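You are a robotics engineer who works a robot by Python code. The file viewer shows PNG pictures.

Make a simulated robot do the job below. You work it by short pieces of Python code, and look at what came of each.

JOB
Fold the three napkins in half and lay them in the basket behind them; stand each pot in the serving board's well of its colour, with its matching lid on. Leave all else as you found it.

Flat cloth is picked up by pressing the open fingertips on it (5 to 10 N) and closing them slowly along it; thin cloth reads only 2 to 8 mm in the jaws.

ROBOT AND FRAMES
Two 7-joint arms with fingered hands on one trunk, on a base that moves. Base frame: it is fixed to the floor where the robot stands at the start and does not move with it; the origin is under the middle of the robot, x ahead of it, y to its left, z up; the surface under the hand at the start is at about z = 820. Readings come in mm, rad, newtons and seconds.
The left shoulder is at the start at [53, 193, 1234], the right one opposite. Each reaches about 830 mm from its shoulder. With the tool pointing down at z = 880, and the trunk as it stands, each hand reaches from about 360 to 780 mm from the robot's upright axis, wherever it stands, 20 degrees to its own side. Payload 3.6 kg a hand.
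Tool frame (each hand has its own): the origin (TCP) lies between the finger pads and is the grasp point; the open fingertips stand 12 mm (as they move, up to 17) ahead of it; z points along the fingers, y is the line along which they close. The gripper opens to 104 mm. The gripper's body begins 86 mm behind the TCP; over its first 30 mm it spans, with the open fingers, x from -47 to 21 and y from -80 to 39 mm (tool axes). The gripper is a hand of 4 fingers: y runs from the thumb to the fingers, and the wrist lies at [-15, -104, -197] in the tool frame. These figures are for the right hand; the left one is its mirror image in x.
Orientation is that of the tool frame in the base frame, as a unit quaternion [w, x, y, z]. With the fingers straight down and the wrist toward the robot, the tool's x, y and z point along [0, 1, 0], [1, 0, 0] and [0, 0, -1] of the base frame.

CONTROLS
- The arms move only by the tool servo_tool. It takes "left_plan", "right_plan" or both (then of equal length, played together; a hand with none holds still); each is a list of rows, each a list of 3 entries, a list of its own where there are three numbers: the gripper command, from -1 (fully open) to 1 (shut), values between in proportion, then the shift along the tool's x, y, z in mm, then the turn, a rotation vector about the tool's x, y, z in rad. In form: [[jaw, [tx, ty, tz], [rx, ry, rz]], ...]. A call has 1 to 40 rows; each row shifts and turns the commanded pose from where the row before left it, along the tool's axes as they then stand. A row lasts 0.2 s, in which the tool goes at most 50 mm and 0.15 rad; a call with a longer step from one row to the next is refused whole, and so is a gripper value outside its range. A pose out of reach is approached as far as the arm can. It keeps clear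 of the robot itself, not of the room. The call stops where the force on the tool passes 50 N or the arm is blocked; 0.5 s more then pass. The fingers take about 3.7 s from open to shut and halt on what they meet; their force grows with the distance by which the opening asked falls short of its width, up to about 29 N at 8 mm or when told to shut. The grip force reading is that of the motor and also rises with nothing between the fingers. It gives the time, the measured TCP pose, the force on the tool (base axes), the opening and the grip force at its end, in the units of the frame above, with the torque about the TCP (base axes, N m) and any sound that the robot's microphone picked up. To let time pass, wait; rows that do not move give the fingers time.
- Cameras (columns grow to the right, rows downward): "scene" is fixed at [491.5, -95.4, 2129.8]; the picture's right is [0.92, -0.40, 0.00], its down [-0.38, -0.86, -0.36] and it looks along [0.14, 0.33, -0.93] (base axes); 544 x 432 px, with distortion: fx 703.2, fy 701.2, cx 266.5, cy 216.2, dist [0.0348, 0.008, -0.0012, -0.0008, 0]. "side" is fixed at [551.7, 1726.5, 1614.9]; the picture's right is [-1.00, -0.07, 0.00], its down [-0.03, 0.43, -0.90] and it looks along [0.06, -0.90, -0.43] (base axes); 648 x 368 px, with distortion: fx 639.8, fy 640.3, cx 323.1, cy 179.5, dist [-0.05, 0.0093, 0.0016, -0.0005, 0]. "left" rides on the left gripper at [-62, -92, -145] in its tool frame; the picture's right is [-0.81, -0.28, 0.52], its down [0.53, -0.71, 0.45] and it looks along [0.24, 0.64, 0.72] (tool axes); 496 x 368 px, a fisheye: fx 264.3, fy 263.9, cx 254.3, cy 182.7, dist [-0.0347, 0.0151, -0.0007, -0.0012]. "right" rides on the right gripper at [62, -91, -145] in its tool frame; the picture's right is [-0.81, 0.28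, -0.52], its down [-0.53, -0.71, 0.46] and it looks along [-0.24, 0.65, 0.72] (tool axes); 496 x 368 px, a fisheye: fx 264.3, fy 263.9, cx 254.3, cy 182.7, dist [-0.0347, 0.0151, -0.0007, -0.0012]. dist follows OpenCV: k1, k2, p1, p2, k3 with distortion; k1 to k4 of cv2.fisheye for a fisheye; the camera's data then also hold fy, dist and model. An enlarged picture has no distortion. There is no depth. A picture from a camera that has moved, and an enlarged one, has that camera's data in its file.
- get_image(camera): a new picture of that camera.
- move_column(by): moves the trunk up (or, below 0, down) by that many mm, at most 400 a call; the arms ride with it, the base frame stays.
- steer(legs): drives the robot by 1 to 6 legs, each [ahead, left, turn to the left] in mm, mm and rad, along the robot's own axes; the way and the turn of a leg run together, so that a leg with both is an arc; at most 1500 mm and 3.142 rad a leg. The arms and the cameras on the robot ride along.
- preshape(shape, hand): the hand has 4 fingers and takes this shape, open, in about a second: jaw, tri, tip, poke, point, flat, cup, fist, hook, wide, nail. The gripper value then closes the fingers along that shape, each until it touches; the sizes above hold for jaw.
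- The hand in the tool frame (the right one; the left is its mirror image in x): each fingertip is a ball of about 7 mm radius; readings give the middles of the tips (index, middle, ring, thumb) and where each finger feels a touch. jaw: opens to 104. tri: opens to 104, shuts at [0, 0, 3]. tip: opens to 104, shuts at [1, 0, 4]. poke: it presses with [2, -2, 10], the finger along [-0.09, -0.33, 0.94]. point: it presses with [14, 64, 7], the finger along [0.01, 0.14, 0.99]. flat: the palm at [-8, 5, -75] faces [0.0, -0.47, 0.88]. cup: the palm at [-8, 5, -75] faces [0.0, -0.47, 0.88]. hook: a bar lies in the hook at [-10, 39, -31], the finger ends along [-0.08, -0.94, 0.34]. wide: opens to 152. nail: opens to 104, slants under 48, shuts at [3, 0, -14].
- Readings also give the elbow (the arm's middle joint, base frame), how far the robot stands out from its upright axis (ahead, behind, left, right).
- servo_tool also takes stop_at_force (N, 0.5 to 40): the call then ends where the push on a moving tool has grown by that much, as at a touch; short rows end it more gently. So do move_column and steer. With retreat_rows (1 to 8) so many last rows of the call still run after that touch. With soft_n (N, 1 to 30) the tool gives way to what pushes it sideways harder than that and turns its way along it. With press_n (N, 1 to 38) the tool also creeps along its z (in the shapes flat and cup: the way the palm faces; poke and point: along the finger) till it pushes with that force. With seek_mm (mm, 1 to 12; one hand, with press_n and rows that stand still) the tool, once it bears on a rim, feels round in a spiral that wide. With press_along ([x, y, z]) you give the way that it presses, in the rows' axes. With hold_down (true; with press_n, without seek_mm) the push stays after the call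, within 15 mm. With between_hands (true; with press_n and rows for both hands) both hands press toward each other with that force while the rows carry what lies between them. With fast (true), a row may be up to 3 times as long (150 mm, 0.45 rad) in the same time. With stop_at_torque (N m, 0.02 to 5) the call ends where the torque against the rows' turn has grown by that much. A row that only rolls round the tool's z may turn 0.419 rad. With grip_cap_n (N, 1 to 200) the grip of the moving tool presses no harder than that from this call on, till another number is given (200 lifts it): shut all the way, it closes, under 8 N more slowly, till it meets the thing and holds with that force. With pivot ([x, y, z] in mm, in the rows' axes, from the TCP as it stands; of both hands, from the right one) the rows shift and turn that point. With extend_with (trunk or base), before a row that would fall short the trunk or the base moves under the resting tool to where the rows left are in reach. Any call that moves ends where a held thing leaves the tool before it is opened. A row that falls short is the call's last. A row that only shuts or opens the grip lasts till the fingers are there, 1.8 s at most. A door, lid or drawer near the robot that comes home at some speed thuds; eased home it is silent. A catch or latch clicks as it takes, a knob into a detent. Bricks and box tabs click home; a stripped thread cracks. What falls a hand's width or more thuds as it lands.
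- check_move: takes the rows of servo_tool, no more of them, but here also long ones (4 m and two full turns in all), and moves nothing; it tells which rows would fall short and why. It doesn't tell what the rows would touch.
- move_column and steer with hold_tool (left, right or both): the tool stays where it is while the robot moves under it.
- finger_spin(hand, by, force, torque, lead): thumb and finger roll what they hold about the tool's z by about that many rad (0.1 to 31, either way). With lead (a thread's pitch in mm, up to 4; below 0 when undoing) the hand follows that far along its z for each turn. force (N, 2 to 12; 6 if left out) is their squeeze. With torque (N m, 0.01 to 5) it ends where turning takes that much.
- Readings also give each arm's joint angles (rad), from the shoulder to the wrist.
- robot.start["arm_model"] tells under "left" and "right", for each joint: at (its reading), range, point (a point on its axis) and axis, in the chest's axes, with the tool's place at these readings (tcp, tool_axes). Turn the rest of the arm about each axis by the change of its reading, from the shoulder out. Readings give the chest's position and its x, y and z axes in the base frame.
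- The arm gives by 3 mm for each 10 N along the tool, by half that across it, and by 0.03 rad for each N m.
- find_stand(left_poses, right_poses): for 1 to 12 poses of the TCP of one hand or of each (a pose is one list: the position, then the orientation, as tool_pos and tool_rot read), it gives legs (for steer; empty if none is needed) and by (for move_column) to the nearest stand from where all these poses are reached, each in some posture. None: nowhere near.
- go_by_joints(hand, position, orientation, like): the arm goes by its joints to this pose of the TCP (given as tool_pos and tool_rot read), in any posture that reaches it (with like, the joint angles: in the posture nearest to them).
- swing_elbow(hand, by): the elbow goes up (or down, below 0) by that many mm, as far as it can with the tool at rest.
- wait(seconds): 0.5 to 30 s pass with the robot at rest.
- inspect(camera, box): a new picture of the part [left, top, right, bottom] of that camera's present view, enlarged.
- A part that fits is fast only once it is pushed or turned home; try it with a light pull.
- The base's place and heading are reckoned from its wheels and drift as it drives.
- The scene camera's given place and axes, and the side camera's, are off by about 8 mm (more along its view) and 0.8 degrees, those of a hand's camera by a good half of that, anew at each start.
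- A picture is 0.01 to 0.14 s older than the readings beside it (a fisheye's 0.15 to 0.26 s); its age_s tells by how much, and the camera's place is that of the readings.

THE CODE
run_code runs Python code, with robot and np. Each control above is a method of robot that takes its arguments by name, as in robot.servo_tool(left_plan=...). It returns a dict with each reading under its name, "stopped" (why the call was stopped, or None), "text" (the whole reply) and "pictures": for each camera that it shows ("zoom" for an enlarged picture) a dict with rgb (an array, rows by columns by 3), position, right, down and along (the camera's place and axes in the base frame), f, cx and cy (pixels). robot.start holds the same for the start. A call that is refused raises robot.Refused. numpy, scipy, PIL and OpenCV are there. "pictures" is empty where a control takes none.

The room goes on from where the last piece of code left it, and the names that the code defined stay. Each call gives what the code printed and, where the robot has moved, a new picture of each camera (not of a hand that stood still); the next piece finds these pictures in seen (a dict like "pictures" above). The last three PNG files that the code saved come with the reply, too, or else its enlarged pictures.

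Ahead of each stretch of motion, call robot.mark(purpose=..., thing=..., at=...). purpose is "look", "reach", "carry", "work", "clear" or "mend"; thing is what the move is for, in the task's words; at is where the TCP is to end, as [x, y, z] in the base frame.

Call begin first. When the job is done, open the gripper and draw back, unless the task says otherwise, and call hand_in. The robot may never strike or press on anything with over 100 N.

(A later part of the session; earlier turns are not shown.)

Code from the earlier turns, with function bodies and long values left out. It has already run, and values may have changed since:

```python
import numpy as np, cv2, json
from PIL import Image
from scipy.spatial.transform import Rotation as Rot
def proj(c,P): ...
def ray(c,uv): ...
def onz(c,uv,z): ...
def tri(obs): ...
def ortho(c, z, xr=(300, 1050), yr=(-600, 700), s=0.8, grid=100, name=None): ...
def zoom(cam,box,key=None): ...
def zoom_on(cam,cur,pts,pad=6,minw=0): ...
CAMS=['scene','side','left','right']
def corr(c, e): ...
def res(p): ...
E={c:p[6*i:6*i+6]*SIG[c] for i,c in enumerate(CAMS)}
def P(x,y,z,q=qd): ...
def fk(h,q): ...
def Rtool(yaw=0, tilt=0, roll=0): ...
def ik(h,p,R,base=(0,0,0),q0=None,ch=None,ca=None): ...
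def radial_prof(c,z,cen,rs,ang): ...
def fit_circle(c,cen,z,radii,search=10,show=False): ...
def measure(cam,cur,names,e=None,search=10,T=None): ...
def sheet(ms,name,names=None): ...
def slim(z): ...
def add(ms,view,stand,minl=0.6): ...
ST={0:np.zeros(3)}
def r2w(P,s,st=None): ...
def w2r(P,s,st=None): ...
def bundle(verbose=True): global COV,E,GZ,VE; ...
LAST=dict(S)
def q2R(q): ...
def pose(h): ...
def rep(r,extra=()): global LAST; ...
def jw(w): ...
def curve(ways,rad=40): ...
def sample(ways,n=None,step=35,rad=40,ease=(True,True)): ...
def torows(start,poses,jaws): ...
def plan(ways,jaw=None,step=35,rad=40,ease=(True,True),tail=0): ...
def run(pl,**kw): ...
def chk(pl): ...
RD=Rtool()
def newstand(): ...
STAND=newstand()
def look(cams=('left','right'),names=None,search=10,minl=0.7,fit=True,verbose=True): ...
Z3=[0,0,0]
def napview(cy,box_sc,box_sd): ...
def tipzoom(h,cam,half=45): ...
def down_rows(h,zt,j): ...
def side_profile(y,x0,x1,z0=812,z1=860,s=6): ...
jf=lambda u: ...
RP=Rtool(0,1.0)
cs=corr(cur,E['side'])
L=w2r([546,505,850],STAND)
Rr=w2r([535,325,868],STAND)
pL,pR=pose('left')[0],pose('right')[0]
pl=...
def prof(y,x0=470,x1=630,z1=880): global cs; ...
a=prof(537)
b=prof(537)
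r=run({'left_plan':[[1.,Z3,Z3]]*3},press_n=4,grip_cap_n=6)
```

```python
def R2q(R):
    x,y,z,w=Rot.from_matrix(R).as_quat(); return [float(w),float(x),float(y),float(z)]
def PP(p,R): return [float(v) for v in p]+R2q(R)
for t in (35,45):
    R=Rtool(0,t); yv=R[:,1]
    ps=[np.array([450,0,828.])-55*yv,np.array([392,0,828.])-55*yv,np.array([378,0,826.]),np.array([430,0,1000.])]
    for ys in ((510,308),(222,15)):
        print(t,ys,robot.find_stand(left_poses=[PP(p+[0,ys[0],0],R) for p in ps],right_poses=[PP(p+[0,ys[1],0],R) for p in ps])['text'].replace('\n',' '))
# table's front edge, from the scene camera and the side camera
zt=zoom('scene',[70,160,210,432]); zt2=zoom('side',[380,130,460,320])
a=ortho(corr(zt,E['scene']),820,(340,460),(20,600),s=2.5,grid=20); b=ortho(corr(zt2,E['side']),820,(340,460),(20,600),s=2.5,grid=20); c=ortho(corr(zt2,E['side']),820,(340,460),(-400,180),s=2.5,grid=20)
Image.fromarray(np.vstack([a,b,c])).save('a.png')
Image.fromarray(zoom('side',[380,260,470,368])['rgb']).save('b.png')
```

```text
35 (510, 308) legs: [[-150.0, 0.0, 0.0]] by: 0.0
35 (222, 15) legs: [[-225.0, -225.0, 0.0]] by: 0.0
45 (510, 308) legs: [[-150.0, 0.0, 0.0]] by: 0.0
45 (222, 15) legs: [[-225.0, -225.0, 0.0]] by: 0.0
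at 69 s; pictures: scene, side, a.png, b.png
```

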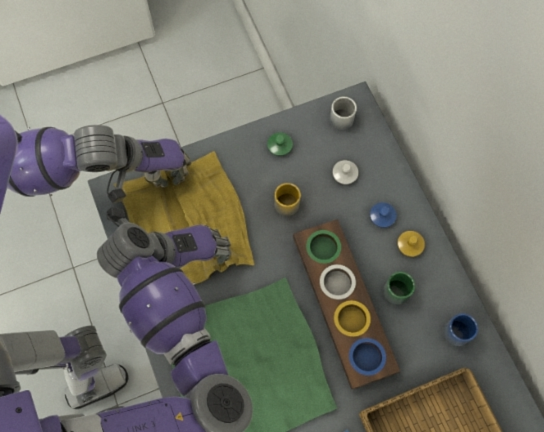

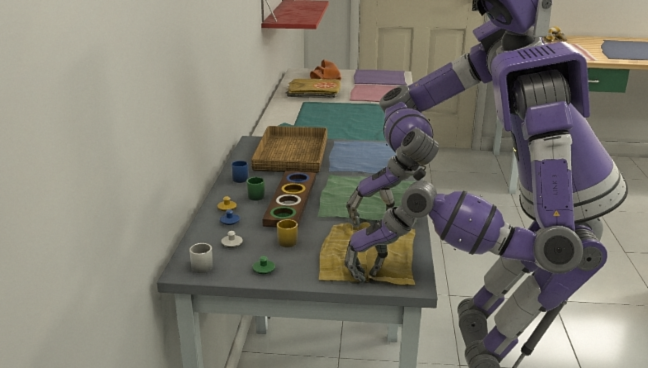

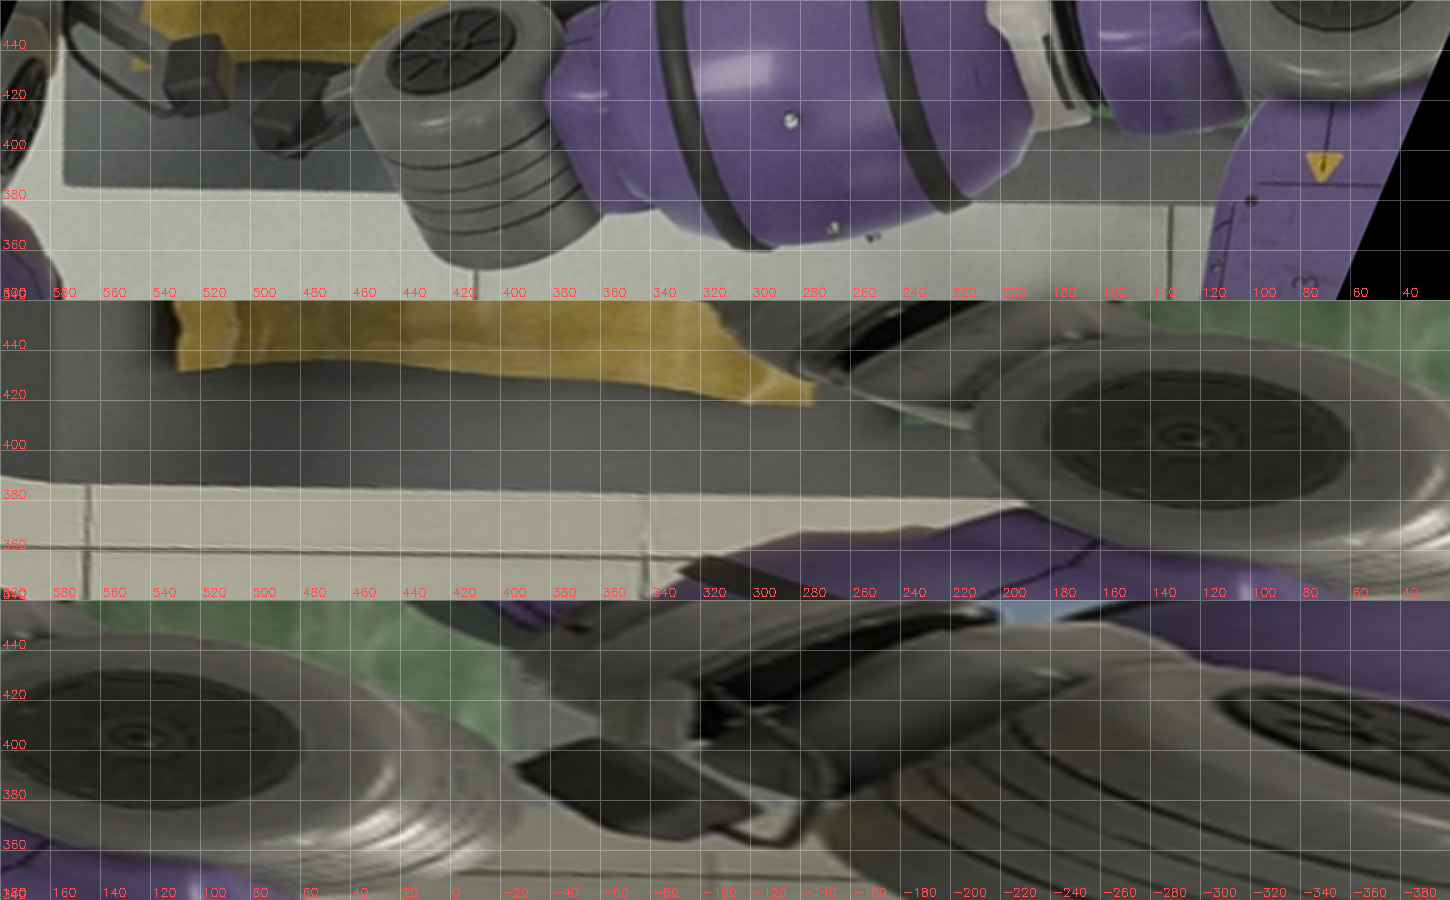

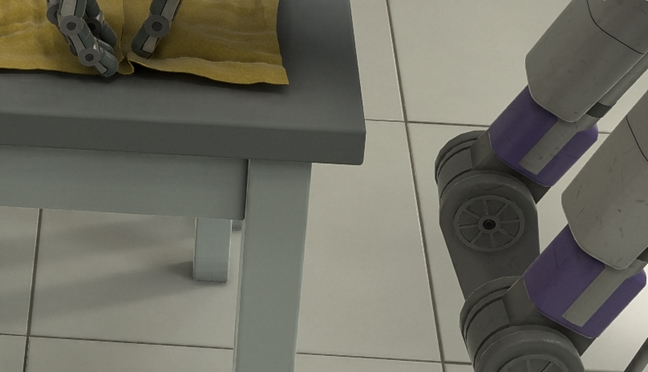

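```python
def xe(y): return 376+0.0175*y
robot.mark(purpose='mend',thing='yellow napkin',at=[420,408,870])
R30=Rtool(0,30); R20=Rtool(0,22)
pL,pR=pose('left')[0],pose('right')[0]
pl=plan({'left':[(pL+[0,0,30],RD),(np.array([585,448,900.]),R20)],'right':[(pR+[10,-8,15],Rtool(0,6)),(np.array([582,250,900.]),R20)]},jaw={'left':lambda u: jw(30) if u<0.6 else -1.,'right':-1.},step=16,rad=20)
chk(pl)
r=run(pl,grip_cap_n=200)
r=rep(robot.steer(legs=[[-172,57,0]]))
STAND=newstand()
ms=look(search=12)
```

```text
check: every row is in reach
left fingertips at the last pose, as now bent (base frame): [[594.0, 442.0, 899.0], [596.0, 459.0, 900.0], [593.0, 475.0, 901.0], [573.0, 449.0, 891.0]]
right fingertips at the last pose, as now bent (base frame): [[617.0, 256.0, 911.0], [618.0, 239.0, 910.0], [616.0, 222.0, 913.0], [550.0, 250.0, 883.0]]
t 71.8 stopped: None | base [144.4, 243.6, 0.007]
  left [586.1, 448.5, 899.0] z [ 0.375  0.    -0.927] y [0.927 0.    0.375] F [-0.1, -0.2, 0.0] w 98.3 g 0.2
  right [582.7, 250.7, 899.9] z [ 0.373 -0.001 -0.928] y [0.928 0.004 0.373] F [-0.3, 0.3, -0.2] w 97.2 g 0.1
   left joints allow a turn about the tool's z of [5.061, -0.524]
   right joints allow a turn about the tool's z of [1.222, -1.745]
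t 73.8 stopped: None | base [-16.0, 303.9, -0.005]
  left [419.7, 504.1, 898.8] z [ 0.374 -0.002 -0.928] y [ 0.928 -0.003  0.374] F [-0.1, -0.3, 0.1] w 95.9 g 0.0
  right [415.9, 306.4, 900.0] z [ 0.371 -0.001 -0.929] y [0.929 0.002 0.371] F [-0.1, 0.1, -0.3] w 97.2 g 0.1
cost 38.5 n 322 g [842.96 870.82 828.22 823.39  33.65  25.    26.  ]
scene [-0.3 -4.2  5.6] [-0.12 -0.12 -0.6 ]
side [-1.9  0.2 -8.3] [ 0.76 -0.02 -0.24]
left [ 1.9 -1.8 10.3] [ 0.28 -0.11  0.39]
right [ -0.6   0.6 -13.6] [ 0.32  0.3  -0.01]
stand 1 [3.  4.5] -0.07
stand 2 [-0.7  6.7] -0.24
{'l_b': [901.4, 272.4, 828.2], 'l_g': [776.3, 495.4, 828.2], 'l_w': [872.6, 385.3, 828.2], 'l_y': [924.5, 197.4, 828.2], 'p_b': [923.9, 9.1, 870.8], 'p_g': [856.6, 123.4, 870.8], 'p_w': [919.0, 500.3, 870.8], 'p_y': [736.5, 369.9, 870.8], 'w_b': [747.0, 32.7, 843.0], 'w_g': [762.2, 254.5, 843.0], 'w_w': [757.1, 180.5, 843.0], 'w_y': [752.1, 106.6, 843.0]}
at 89 s; pictures: scene, right, left, side, m.png
```

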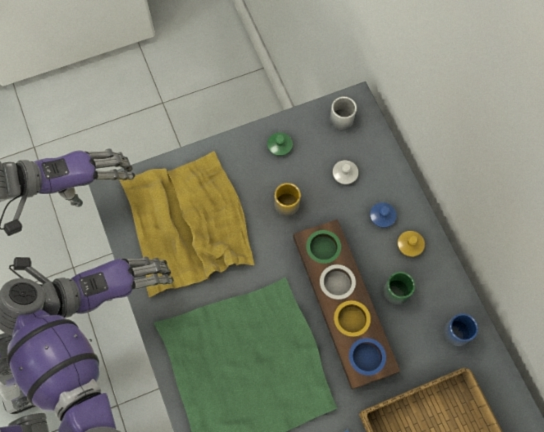

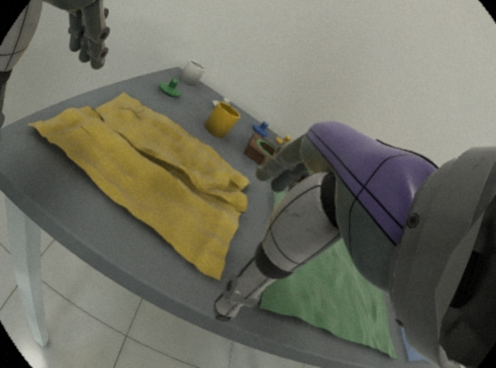

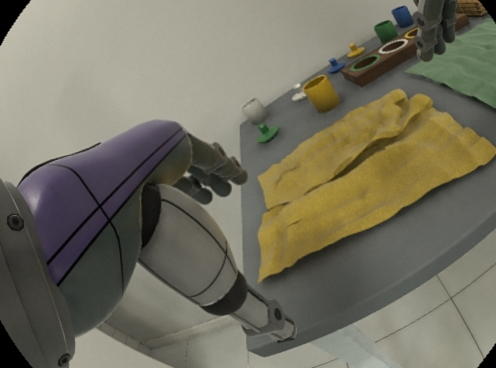

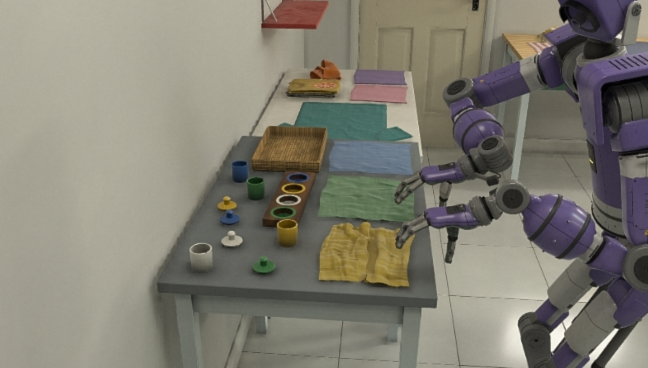

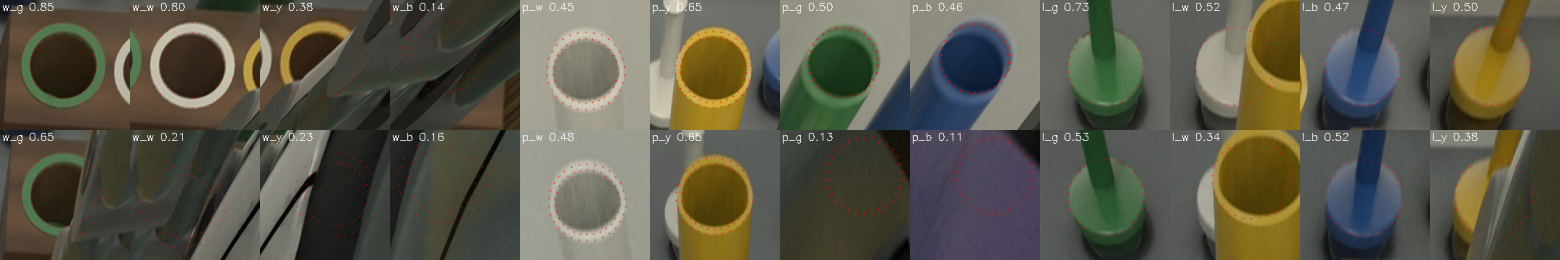

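```python
def rcam(name,box=None):
    """corrected camera in the reckoned frame of the present stand"""
    c=robot.get_image(camera=name)['pictures'][name] if box is None else zoom(name,box)
    c=corr(c,E[name])
    if name in('scene','side'):
        Rz=Rot.from_euler('z',-ST[STAND][2]).as_matrix(); c['position']=w2r(c['position'],STAND)
        for k in('right','down','along'): c[k]=Rz@c[k]
    return c
def rzoom(name,pts,pad=4):
    c=rcam(name); uv=proj(c,pts); H,W=c['rgb'].shape[:2]
    l,t=np.maximum(uv.min(0)-pad,0); r,b=np.minimum(uv.max(0)+pad,[W,H])
    if r-l<12 or b-t<12: return c
    return rcam(name,[int(l),int(t),int(r),int(b)])
def maps(xr,yr,z,cams=CAMS,s=3,grid=20,name='a.png',cols=1):
    ims=[]
    pts=[[x,y,z] for x in np.linspace(*xr,3) for y in np.linspace(*yr,5)]
    for n in cams:
        im=ortho(rzoom(n,pts),z,xr,yr,s=s,grid=grid); cv2.putText(im,n,(40,14),0,0.5,(255,255,255),1); ims.append(im)
    Image.fromarray(np.vstack([np.hstack(ims[i:i+cols]) for i in range(0,len(ims),cols)])).save(name)
maps((360,480),(250,570),820,s=2.4,cols=2)
maps((380,700),(250,570),823,cams=['scene','side'],s=2,grid=50,name='b.png',cols=2)
```

```text
at 95 s; pictures: a.png, b.png
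```

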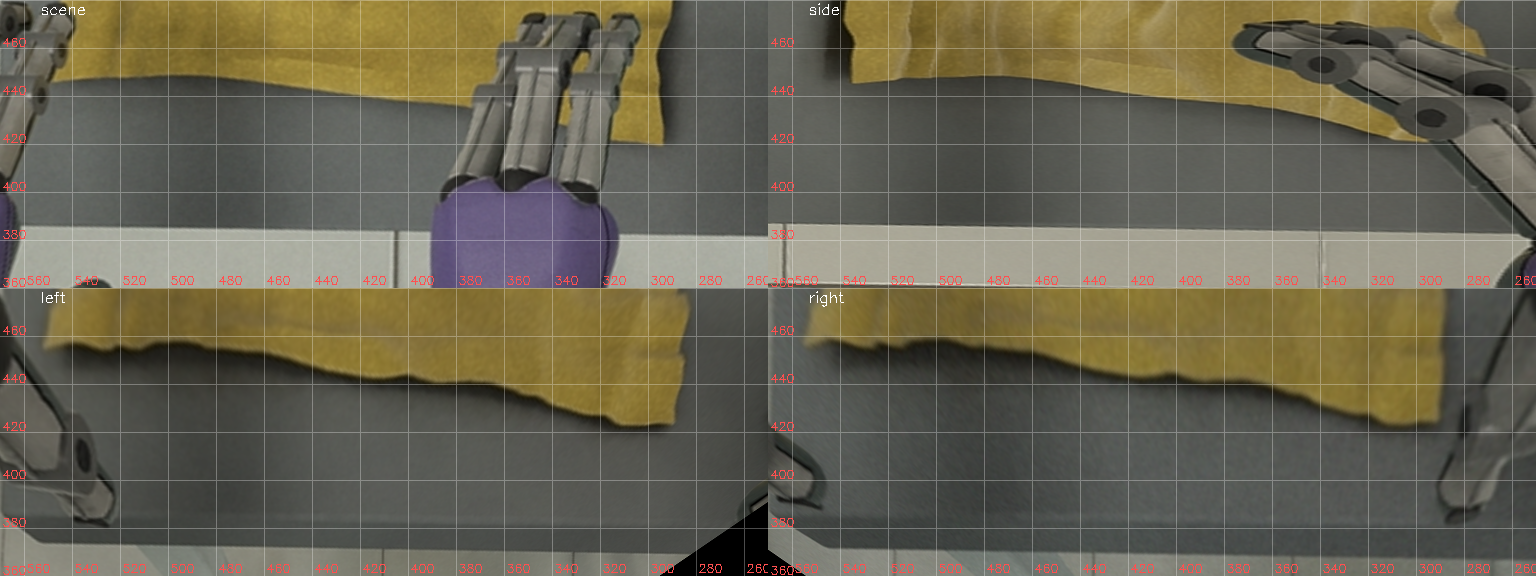

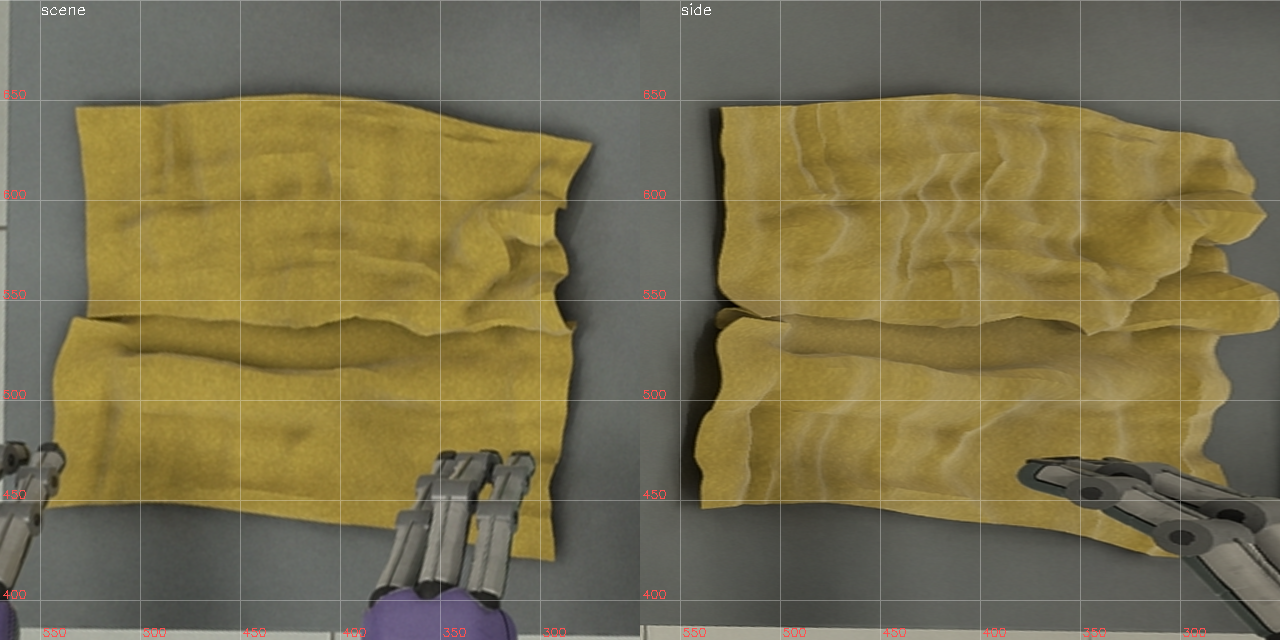

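```python
TIP=np.array([0,58.6,3.6])
def at_tip(p,R,tip=TIP): return (np.array(p,float)-R@tip,R)
def tips(h):
    p,R=pose(h); return (np.array(LAST[h+'_fingertips'])@R.T+p).round(1)
def dn(t): return [0,-float(np.sin(np.radians(t))),float(np.cos(np.radians(t)))]
R25=Rtool(0,25)
YL,YR=517,319
robot.mark(purpose='reach',thing='yellow napkin',at=[418,418,810])
pl=plan({'left':[at_tip([475,YL,865],R25),at_tip([478,YL,834],R25)],'right':[at_tip([453,YR,865],R25),at_tip([455,YR,834],R25)]},jaw={'left':-1.,'right':-1.},step=20,rad=15)
c=chk(pl)
if 'every row' in c['text']:
    r=run(pl); print(tips('left'),tips('right'))
    d=np.array(dn(25)); rows=[[-1.,(d*3).tolist(),Z3]]+[[-1.,Z3,Z3]]*3
    r=run({'left_plan':rows,'right_plan':rows},press_n=5,press_along=dn(25)); print(tips('left'),tips('right'))
    robot.mark(purpose='work',thing='yellow napkin',at=[375,418,803])
    pL,pR=pose('left')[0],pose('right')[0]
    pl=plan({'left':[(pL+[-50,0,0],R25)],'right':[(pR+[-30,0,0],R25)]},step=9)
    r=run(pl,press_n=5,press_along=dn(25)); print(tips('left'),tips('right'))
    maps((340,480),(250,570),823,s=2.4,cols=2)
```

```text
check: every row is in reach
left fingertips at the last pose, as now bent (base frame): [[479.0, 511.0, 834.0], [479.0, 528.0, 834.0], [478.0, 545.0, 838.0], [370.0, 517.0, 785.0]]
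right fingertips at the last pose, as now bent (base frame): [[455.0, 325.0, 834.0], [456.0, 308.0, 834.0], [456.0, 291.0, 837.0], [347.0, 319.0, 786.0]]
t 97.3 stopped: None | base [-16.5, 304.0, -0.005]
  left [423.7, 517.2, 812.0] z [ 0.416 -0.002 -0.909] y [ 0.909 -0.002  0.416] F [0.0, -0.2, 0.4] w 95.9 g 0.0
  right [400.0, 319.1, 812.4] z [ 0.425 -0.002 -0.905] y [0.905 0.002 0.425] F [-0.7, 0.2, -0.1] w 97.2 g 0.0
   left joints allow a turn about the tool's z of [1.047, -0.349]
   right joints allow a turn about the tool's z of [1.745, -1.92]
[[478.8 511.3 834. ]
 [479.2 527.6 832.5]
 [478.4 545.6 837.3]
 [370.  517.  785. ]] [[454.7 325.2 833.8]
 [455.5 308.3 834.3]
 [454.3 291.  836.9]
 [345.1 319.2 786.4]]
t 98.6 stopped: None | base [-16.5, 304.0, -0.005]
  left [423.2, 516.7, 804.5] z [ 0.426 -0.001 -0.905] y [0.905 0.003 0.426] F [-0.5, -0.2, 2.8] w 95.9 g 0.1
  right [399.8, 318.9, 804.5] z [ 0.429 -0.002 -0.903] y [ 0.903 -0.002  0.429] F [-1.6, -0.2, 3.6] w 97.2 g 0.0
   left_mean force [-0.76, -0.04, 2.07]
   right_mean force [-1.0, -0.02, 2.07]
   left joints allow a turn about the tool's z of [1.047, -0.349]
   right joints allow a turn about the tool's z of [1.92, -1.92]
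[[477.4 510.7 826.6]
 [479.4 528.3 827.2]
 [477.5 545.4 830.4]
 [369.9 516.2 776.9]] [[453.5 325.4 828.5]
 [455.7 307.1 827.1]
 [453.9 290.6 829.1]
 [345.1 319.2 778.3]]
t 100.9 stopped: None | base [-16.4, 304.0, -0.005]
  left [375.0, 517.1, 804.6] z [ 0.432  0.004 -0.902] y [0.902 0.    0.432] F [3.8, 0.1, 5.9] w 97.1 g 0.0
  right [373.3, 319.0, 805.3] z [ 0.43   0.003 -0.903] y [0.903 0.002 0.43 ] F [4.7, 0.5, 7.3] w 96.9 g 0.3
   right_touch [[6.7, 52.6, 8.7], None, None, None]
   left joints allow a turn about the tool's z of [1.047, -0.349]
   right joints allow a turn about the tool's z of [1.571, -1.92]
[[429.  512.3 827.8]
 [428.6 528.3 826.4]
 [429.1 545.6 831. ]
 [322.7 517.  777.2]] [[424.7 325.4 826.7]
 [427.1 307.5 826.3]
 [427.5 290.9 829.9]
 [318.6 319.1 779. ]]
at 103 s; pictures: scene, right, left, side, a.png
```

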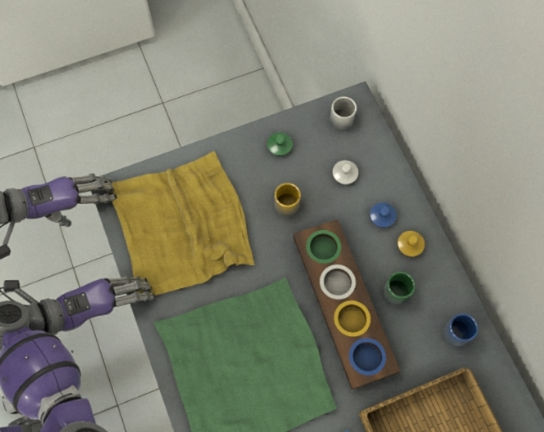

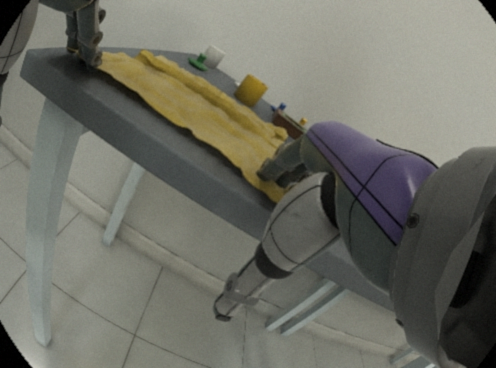

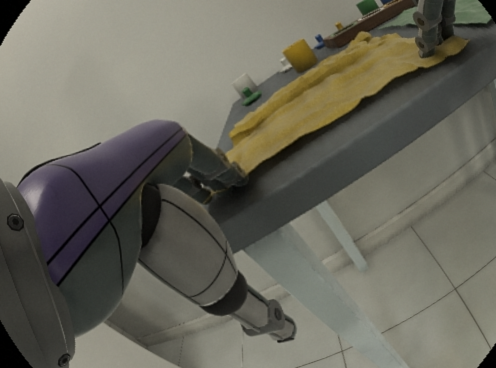

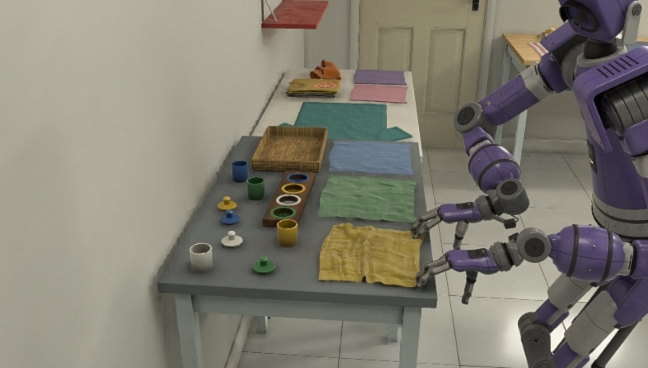

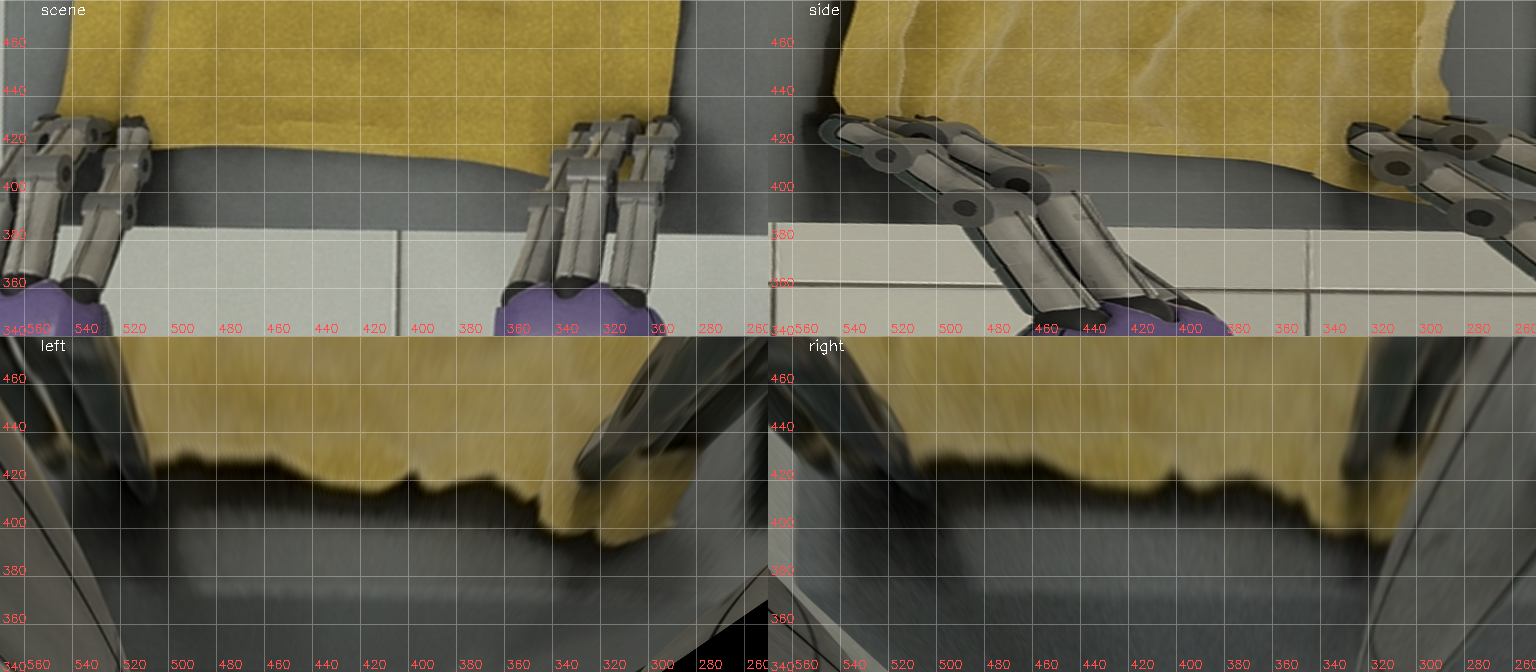

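```python
pL,pR=pose('left')[0],pose('right')[0]
pl=plan({'left':[(pL+[-37,0,0],R25)],'right':[(pR+[-37,0,0],R25)]},step=7)
r=run(pl,press_n=6,press_along=dn(25)); print(tips('left'),tips('right'))
maps((340,480),(250,570),823,cams=['scene','side'],s=2.4,cols=2)
def profile(y,x0,x1,z0,z1,s=6):
    c=rzoom('side',[[x0,y,z0],[x1,y,z1],[x0,y,z1],[x1,y,z0]])
    W=int((x1-x0)*s);H=int((z1-z0)*s); u,v=np.meshgrid(np.arange(W),np.arange(H))
    Pp=np.stack([x1-u/s,np.full(u.shape,y),z1-v/s],-1).reshape(-1,3); uv=proj(c,Pp).reshape(H,W,2).astype(np.float32)
    im=np.ascontiguousarray(cv2.remap(c['rgb'],uv[...,0],uv[...,1],cv2.INTER_CUBIC)); im=np.clip(im*1.4,0,255).astype(np.uint8)
    st=10 if s>=4 else 20 if s>=2 else 50
    for x in range(int(np.ceil(x0/st))*st,int(x1),st):
        uu=int((x1-x)*s); cv2.line(im,(uu,H-8),(uu,H),(255,255,255),1); cv2.putText(im,str(x),(uu-12,H-10),0,0.35,(255,60,60),1)
    for z in range(int(np.ceil(z0/st))*st,int(z1),st):
        vv=int((z1-z)*s); cv2.line(im,(0,vv),(10,vv),(255,255,255),1); cv2.putText(im,str(z),(12,vv+4),0,0.35,(255,60,60),1)
    return im
def hz(h,cam,P,half,size=(520,440)):
    c=rzoom(cam,[np.array(P)+[a*half,b*half,d*half*.7] for a in(-1,1) for b in(-1,1) for d in(-1,1)],pad=0); im=c['rgb']
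    return cv2.resize(im,(int(im.shape[1]*size[1]/im.shape[0]),size[1]))
Image.fromarray(np.hstack([profile(540,340,450,790,863),profile(310,340,450,790,863)])).save('b.png')
Image.fromarray(np.hstack([hz('left','right',[385,520,825],35),hz('right','left',[385,315,825],35)])).save('c.png')
```

```text
t 107.5 stopped: None | base [-16.4, 304.0, -0.005]
  left [339.0, 516.8, 803.9] z [ 0.429 -0.001 -0.903] y [ 0.903 -0.01   0.429] F [4.8, -0.4, 7.7] w 95.5 g 0.1
  right [336.2, 318.9, 805.7] z [ 0.424 -0.002 -0.906] y [ 0.906 -0.002  0.424] F [3.8, 1.1, 7.0] w 97.2 g 0.1
   left_touch [[-6.1, 54.9, 7.8], [11.3, 56.3, 9.0], None, None]
   right_touch [[6.2, 53.3, 9.3], None, None, None]
   left joints allow a turn about the tool's z of [1.047, -0.175]
   right joints allow a turn about the tool's z of [1.396, -2.094]
[[391.7 510.5 826.4]
 [395.3 528.  826.4]
 [393.5 544.7 830.1]
 [286.6 517.3 776.7]] [[387.6 325.  825.3]
 [391.3 307.5 827.1]
 [390.4 290.6 830. ]
 [281.3 319.2 779.8]]
at 112 s; pictures: scene, right, left, side, a.png, b.png, c.png
```

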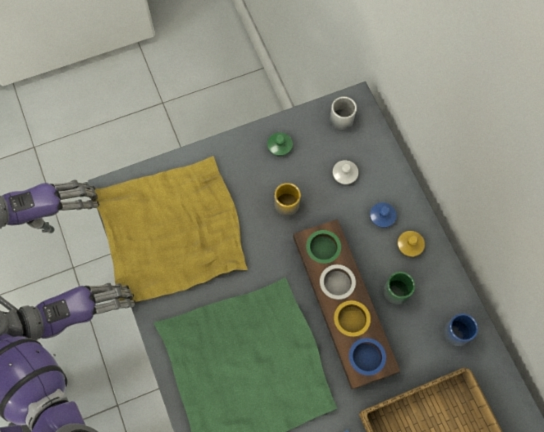

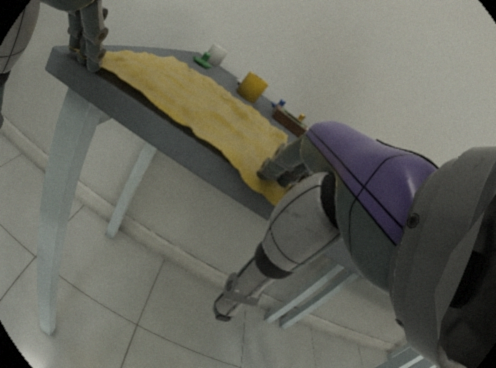

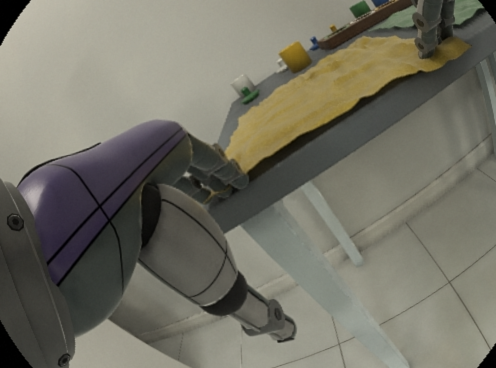

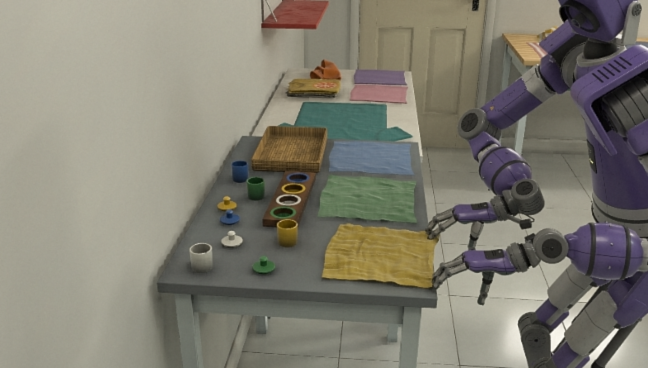

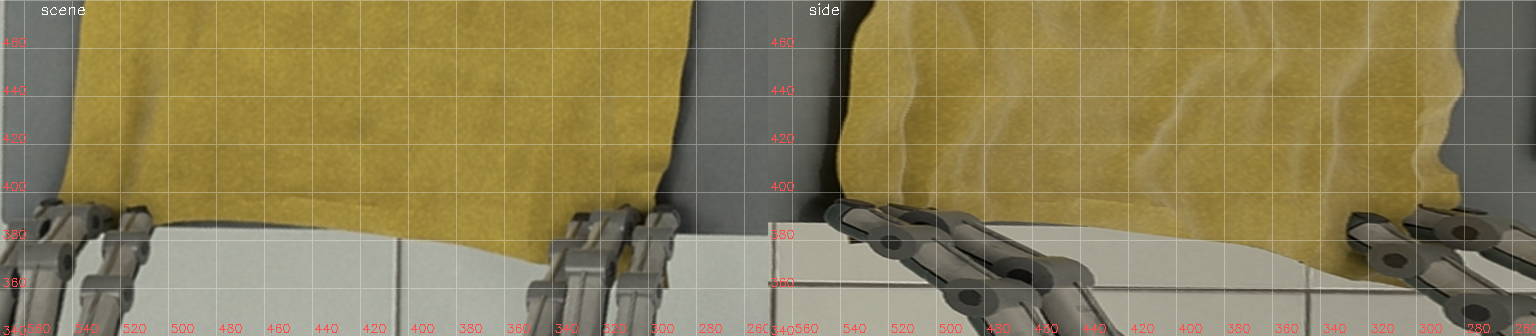

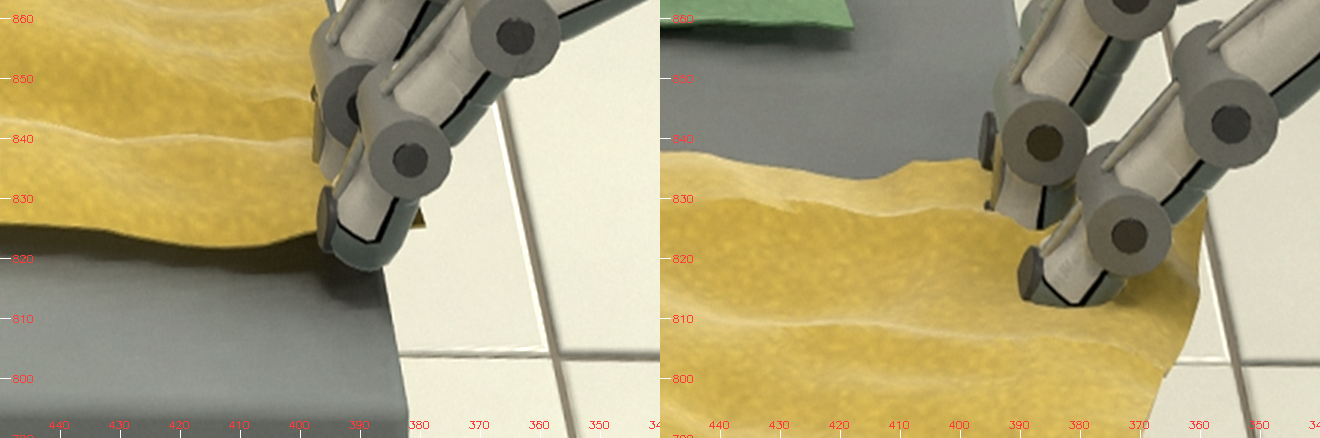

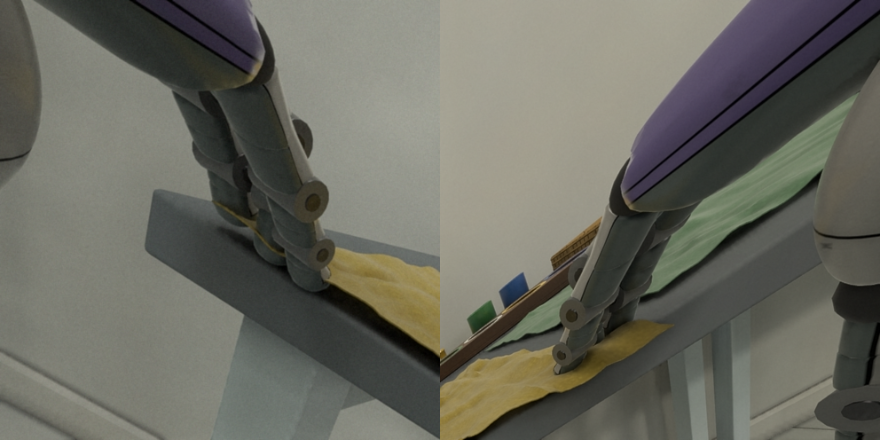

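```python
def tipv(w): return np.array([0,min(w/2+7,58.6),3.7])
def tip_rows(h,seq):
    """seq: (fingertip position, tilt, opening) per row"""
    ps=[at_tip(p,Rtool(0,t),tipv(w)) for p,t,w in seq]
    return torows(pose(h),ps,[jw(w) if w<103 else -1. for p,t,w in seq])
def ss(u): return u*u*(3-2*u)
def narrow_seq(p0,t0,Q,t1=40,w1=28,n=14,w0=104):
    R=Rtool(0,t1); p1=np.array(Q)+R@(tipv(w1)-[0,0,0.5]); seq=[]
    for k in range(1,n+1):
        u=k/n; p=np.array(p0)+(p1-p0)*ss(u); p[2]=p0[2]+(p1[2]+4-p0[2])*min(1,u*4)-4*ss(u)
        seq.append((p,t0+(t1-t0)*ss(u),w0+(w1-w0)*u))
    return seq
robot.mark(purpose='work',thing='yellow napkin',at=[368,419,823])
tl=pose('left')[0]+pose('left')[1]@TIP; tr=pose('right')[0]+pose('right')[1]@TIP; print(tl,tr)
sl=[(tl+[-d,0,1.0],25,104) for d in (2,6,11,15,16)]; sr=[(tr+[0,0,1.0],25,104)]*5
sl+=narrow_seq(sl[-1][0],25,[372,519.5,823]); sr+=narrow_seq(sr[-1][0],25,[362,319.5,823])
pl={'left_plan':tip_rows('left',sl),'right_plan':tip_rows('right',sr)}
c=chk(pl)
if 'every row' in c['text']:
    r=run(pl); print(tips('left'),tips('right'))
    maps((340,440),(270,570),823,cams=['scene','side'],s=4,grid=10)
    Image.fromarray(np.hstack([profile(540,335,435,790,863),profile(310,335,435,790,863)])).save('b.png')
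    Image.fromarray(np.hstack([hz('left','right',[375,520,825],30),hz('right','left',[365,315,825],30),hz('left','left',[375,520,825],22),hz('right','right',[365,315,825],22)])).save('c.png')
```

```text
[393.47  516.213 825.8  ] [390.799 318.749 827.283]
check: every row is in reach
left fingertips at the last pose, as now bent (base frame): [[416.0, 514.0, 852.0], [419.0, 531.0, 853.0], [417.0, 548.0, 856.0], [325.0, 520.0, 780.0]]
right fingertips at the last pose, as now bent (base frame): [[404.0, 325.0, 852.0], [407.0, 308.0, 854.0], [407.0, 291.0, 857.0], [314.0, 319.0, 781.0]]
t 116.7 stopped: None | base [-16.5, 304.0, -0.005]
  left [369.9, 520.1, 818.9] z [ 0.626 -0.001 -0.78 ] y [0.78  0.009 0.626] F [0.0, -0.2, 0.2] w 28.9 g 0.2
  right [359.3, 319.3, 819.4] z [ 0.629 -0.002 -0.777] y [0.777 0.002 0.629] F [-0.3, 0.3, -0.3] w 28.4 g 0.1
   left joints allow a turn about the tool's z of [1.222, -0.175]
   right joints allow a turn about the tool's z of [1.92, -3.491]
[[386.4 515.4 828.7]
 [388.8 531.9 829.5]
 [384.5 547.8 830.6]
 [356.4 519.  806. ]] [[377.7 325.  829.2]
 [377.3 307.9 829.6]
 [376.5 292.  831.8]
 [344.5 318.5 803.8]]
at 117 s; pictures: scene, right, left, side, a.png, b.png, c.png
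```

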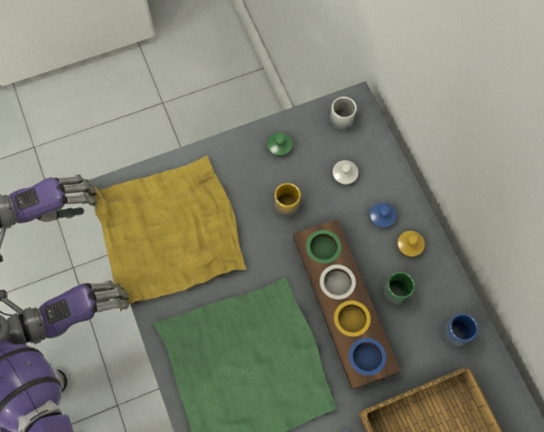

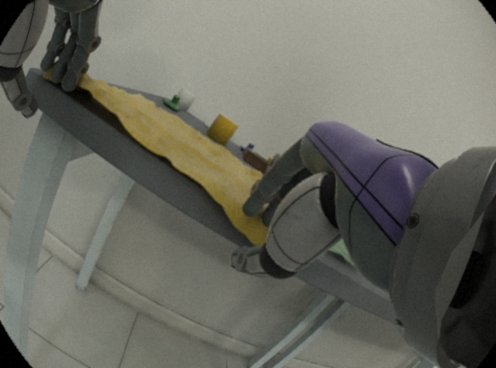

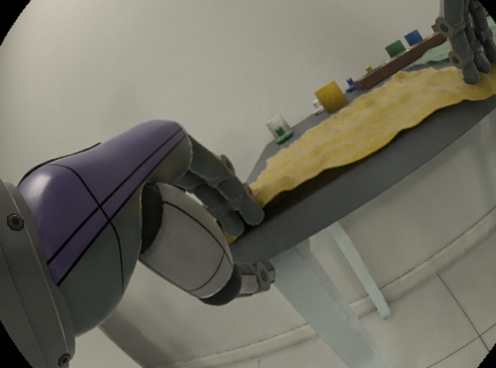

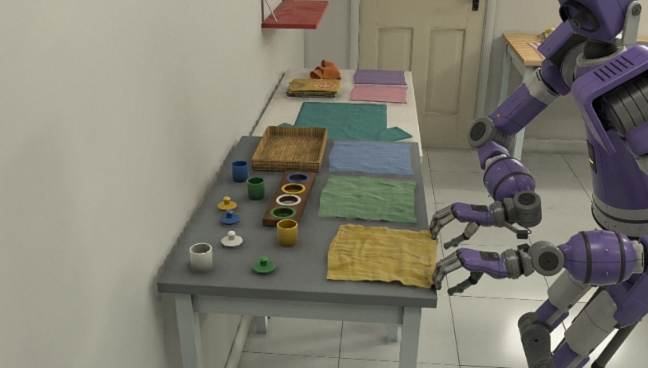

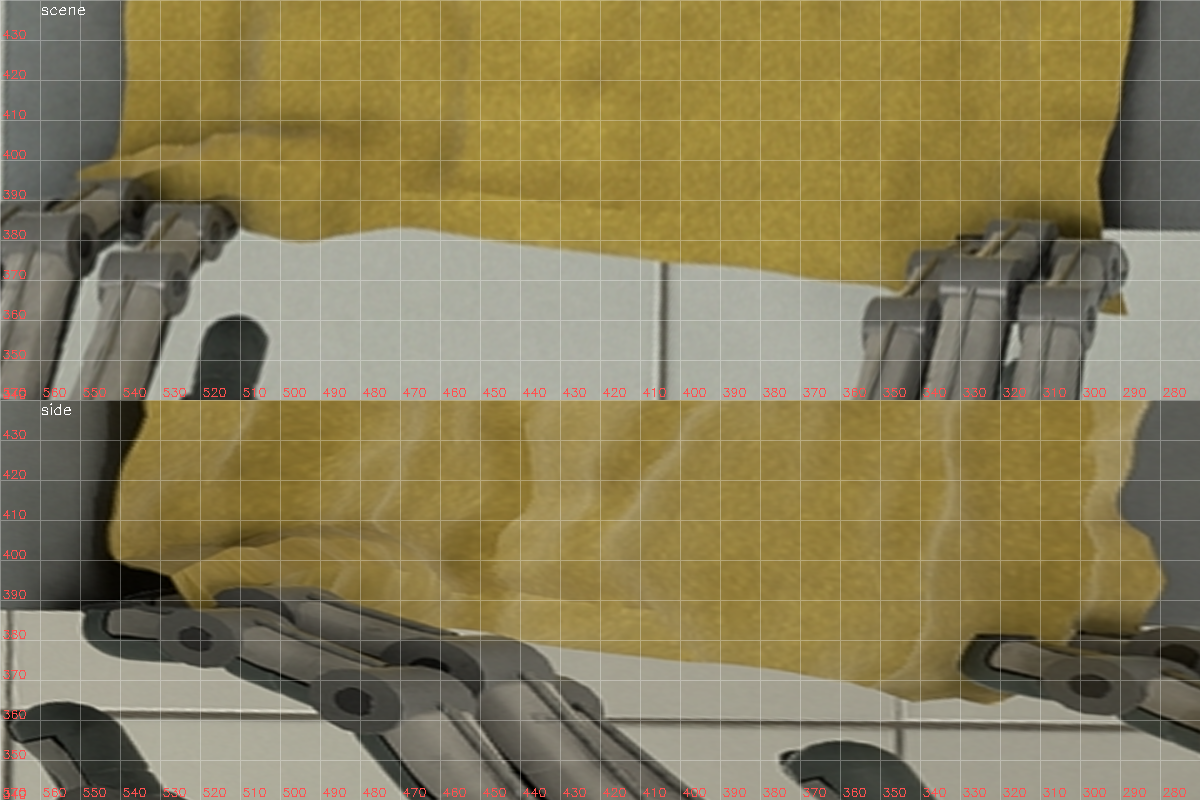

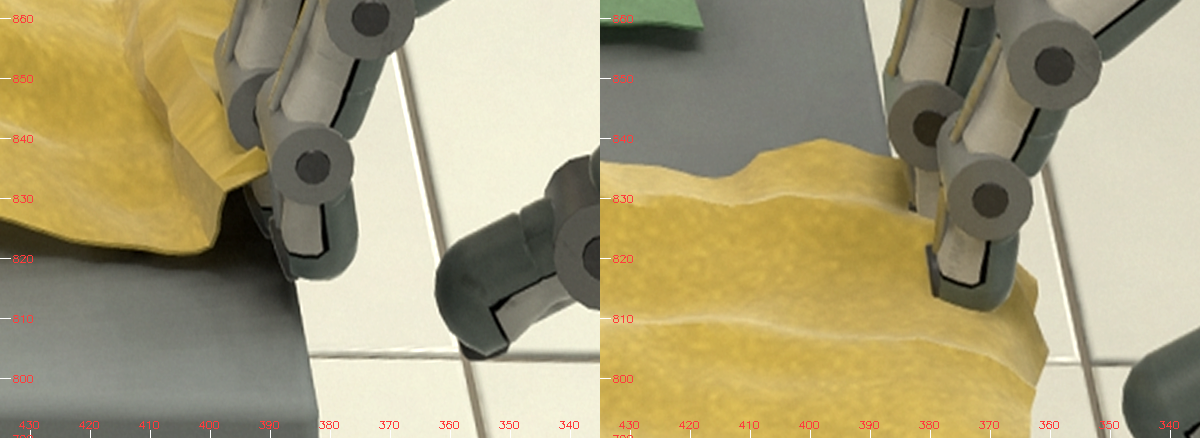

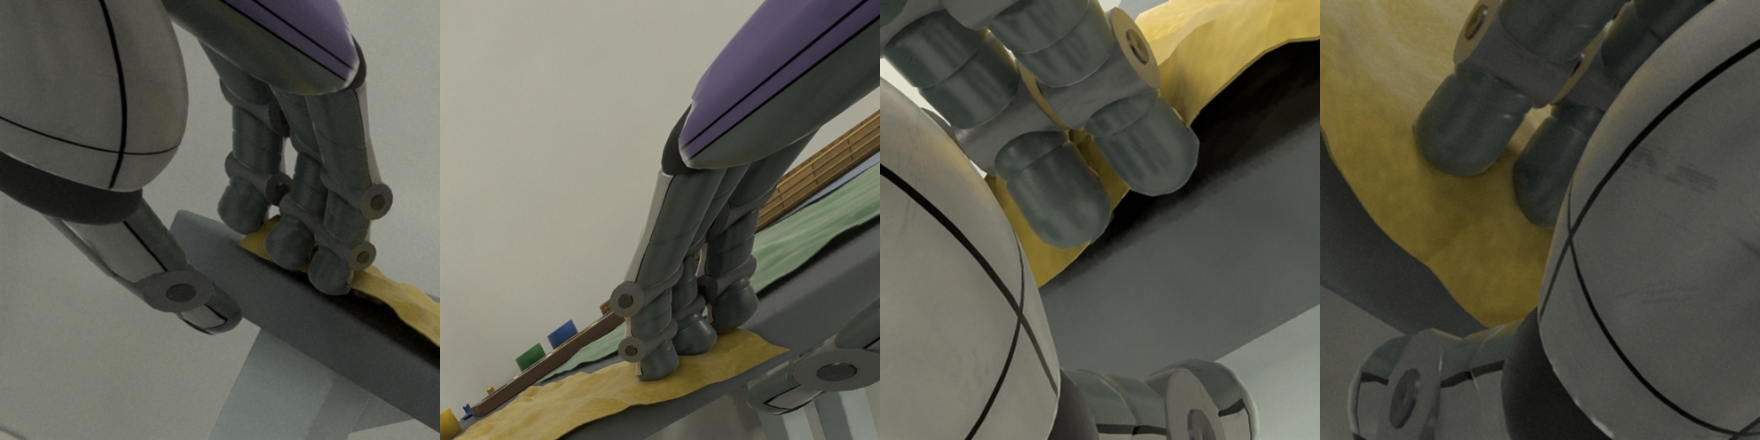

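```python
def edge_pts(cam,Pc,half,color,scale=1):
    c=rzoom(cam,[np.array(Pc)+[a*half,b*half,d*half*.5] for a in(-1,1) for b in(-1,1) for d in(-1,1)],pad=0); return c
def mark_im(c,pts,cols=None,sc=1.5):
    im=cv2.resize(c['rgb'],None,fx=sc,fy=sc,interpolation=cv2.INTER_CUBIC); im=np.clip(im*1.3,0,255).astype(np.uint8)
    for i,(u,v) in enumerate(proj(c,pts)):
        cv2.circle(im,(int((u+.5)*sc),int((v+.5)*sc)),3,(cols[i] if cols else (255,0,0)),-1)
    return im
def hs(ims,H=600): return np.hstack([cv2.resize(i,(int(i.shape[1]*H/i.shape[0]),H),interpolation=cv2.INTER_AREA) for i in ims])
cs_=[edge_pts(n,[368,312,822],30,None) for n in('left','right','side','scene')]
pts=[[365,y,z] for z in (815,820,825) for y in (290,302,315,327,340)]
cols=[(255,0,0)]*5+[(0,255,0)]*5+[(0,80,255)]*5
Image.fromarray(hs([mark_im(c,pts,cols) for c in cs_[:2]],700)).save('a.png')
Image.fromarray(hs([mark_im(c,pts,cols) for c in cs_[2:]],500)).save('b.png')
```

```text
at 117 s; pictures: a.png, b.png
```

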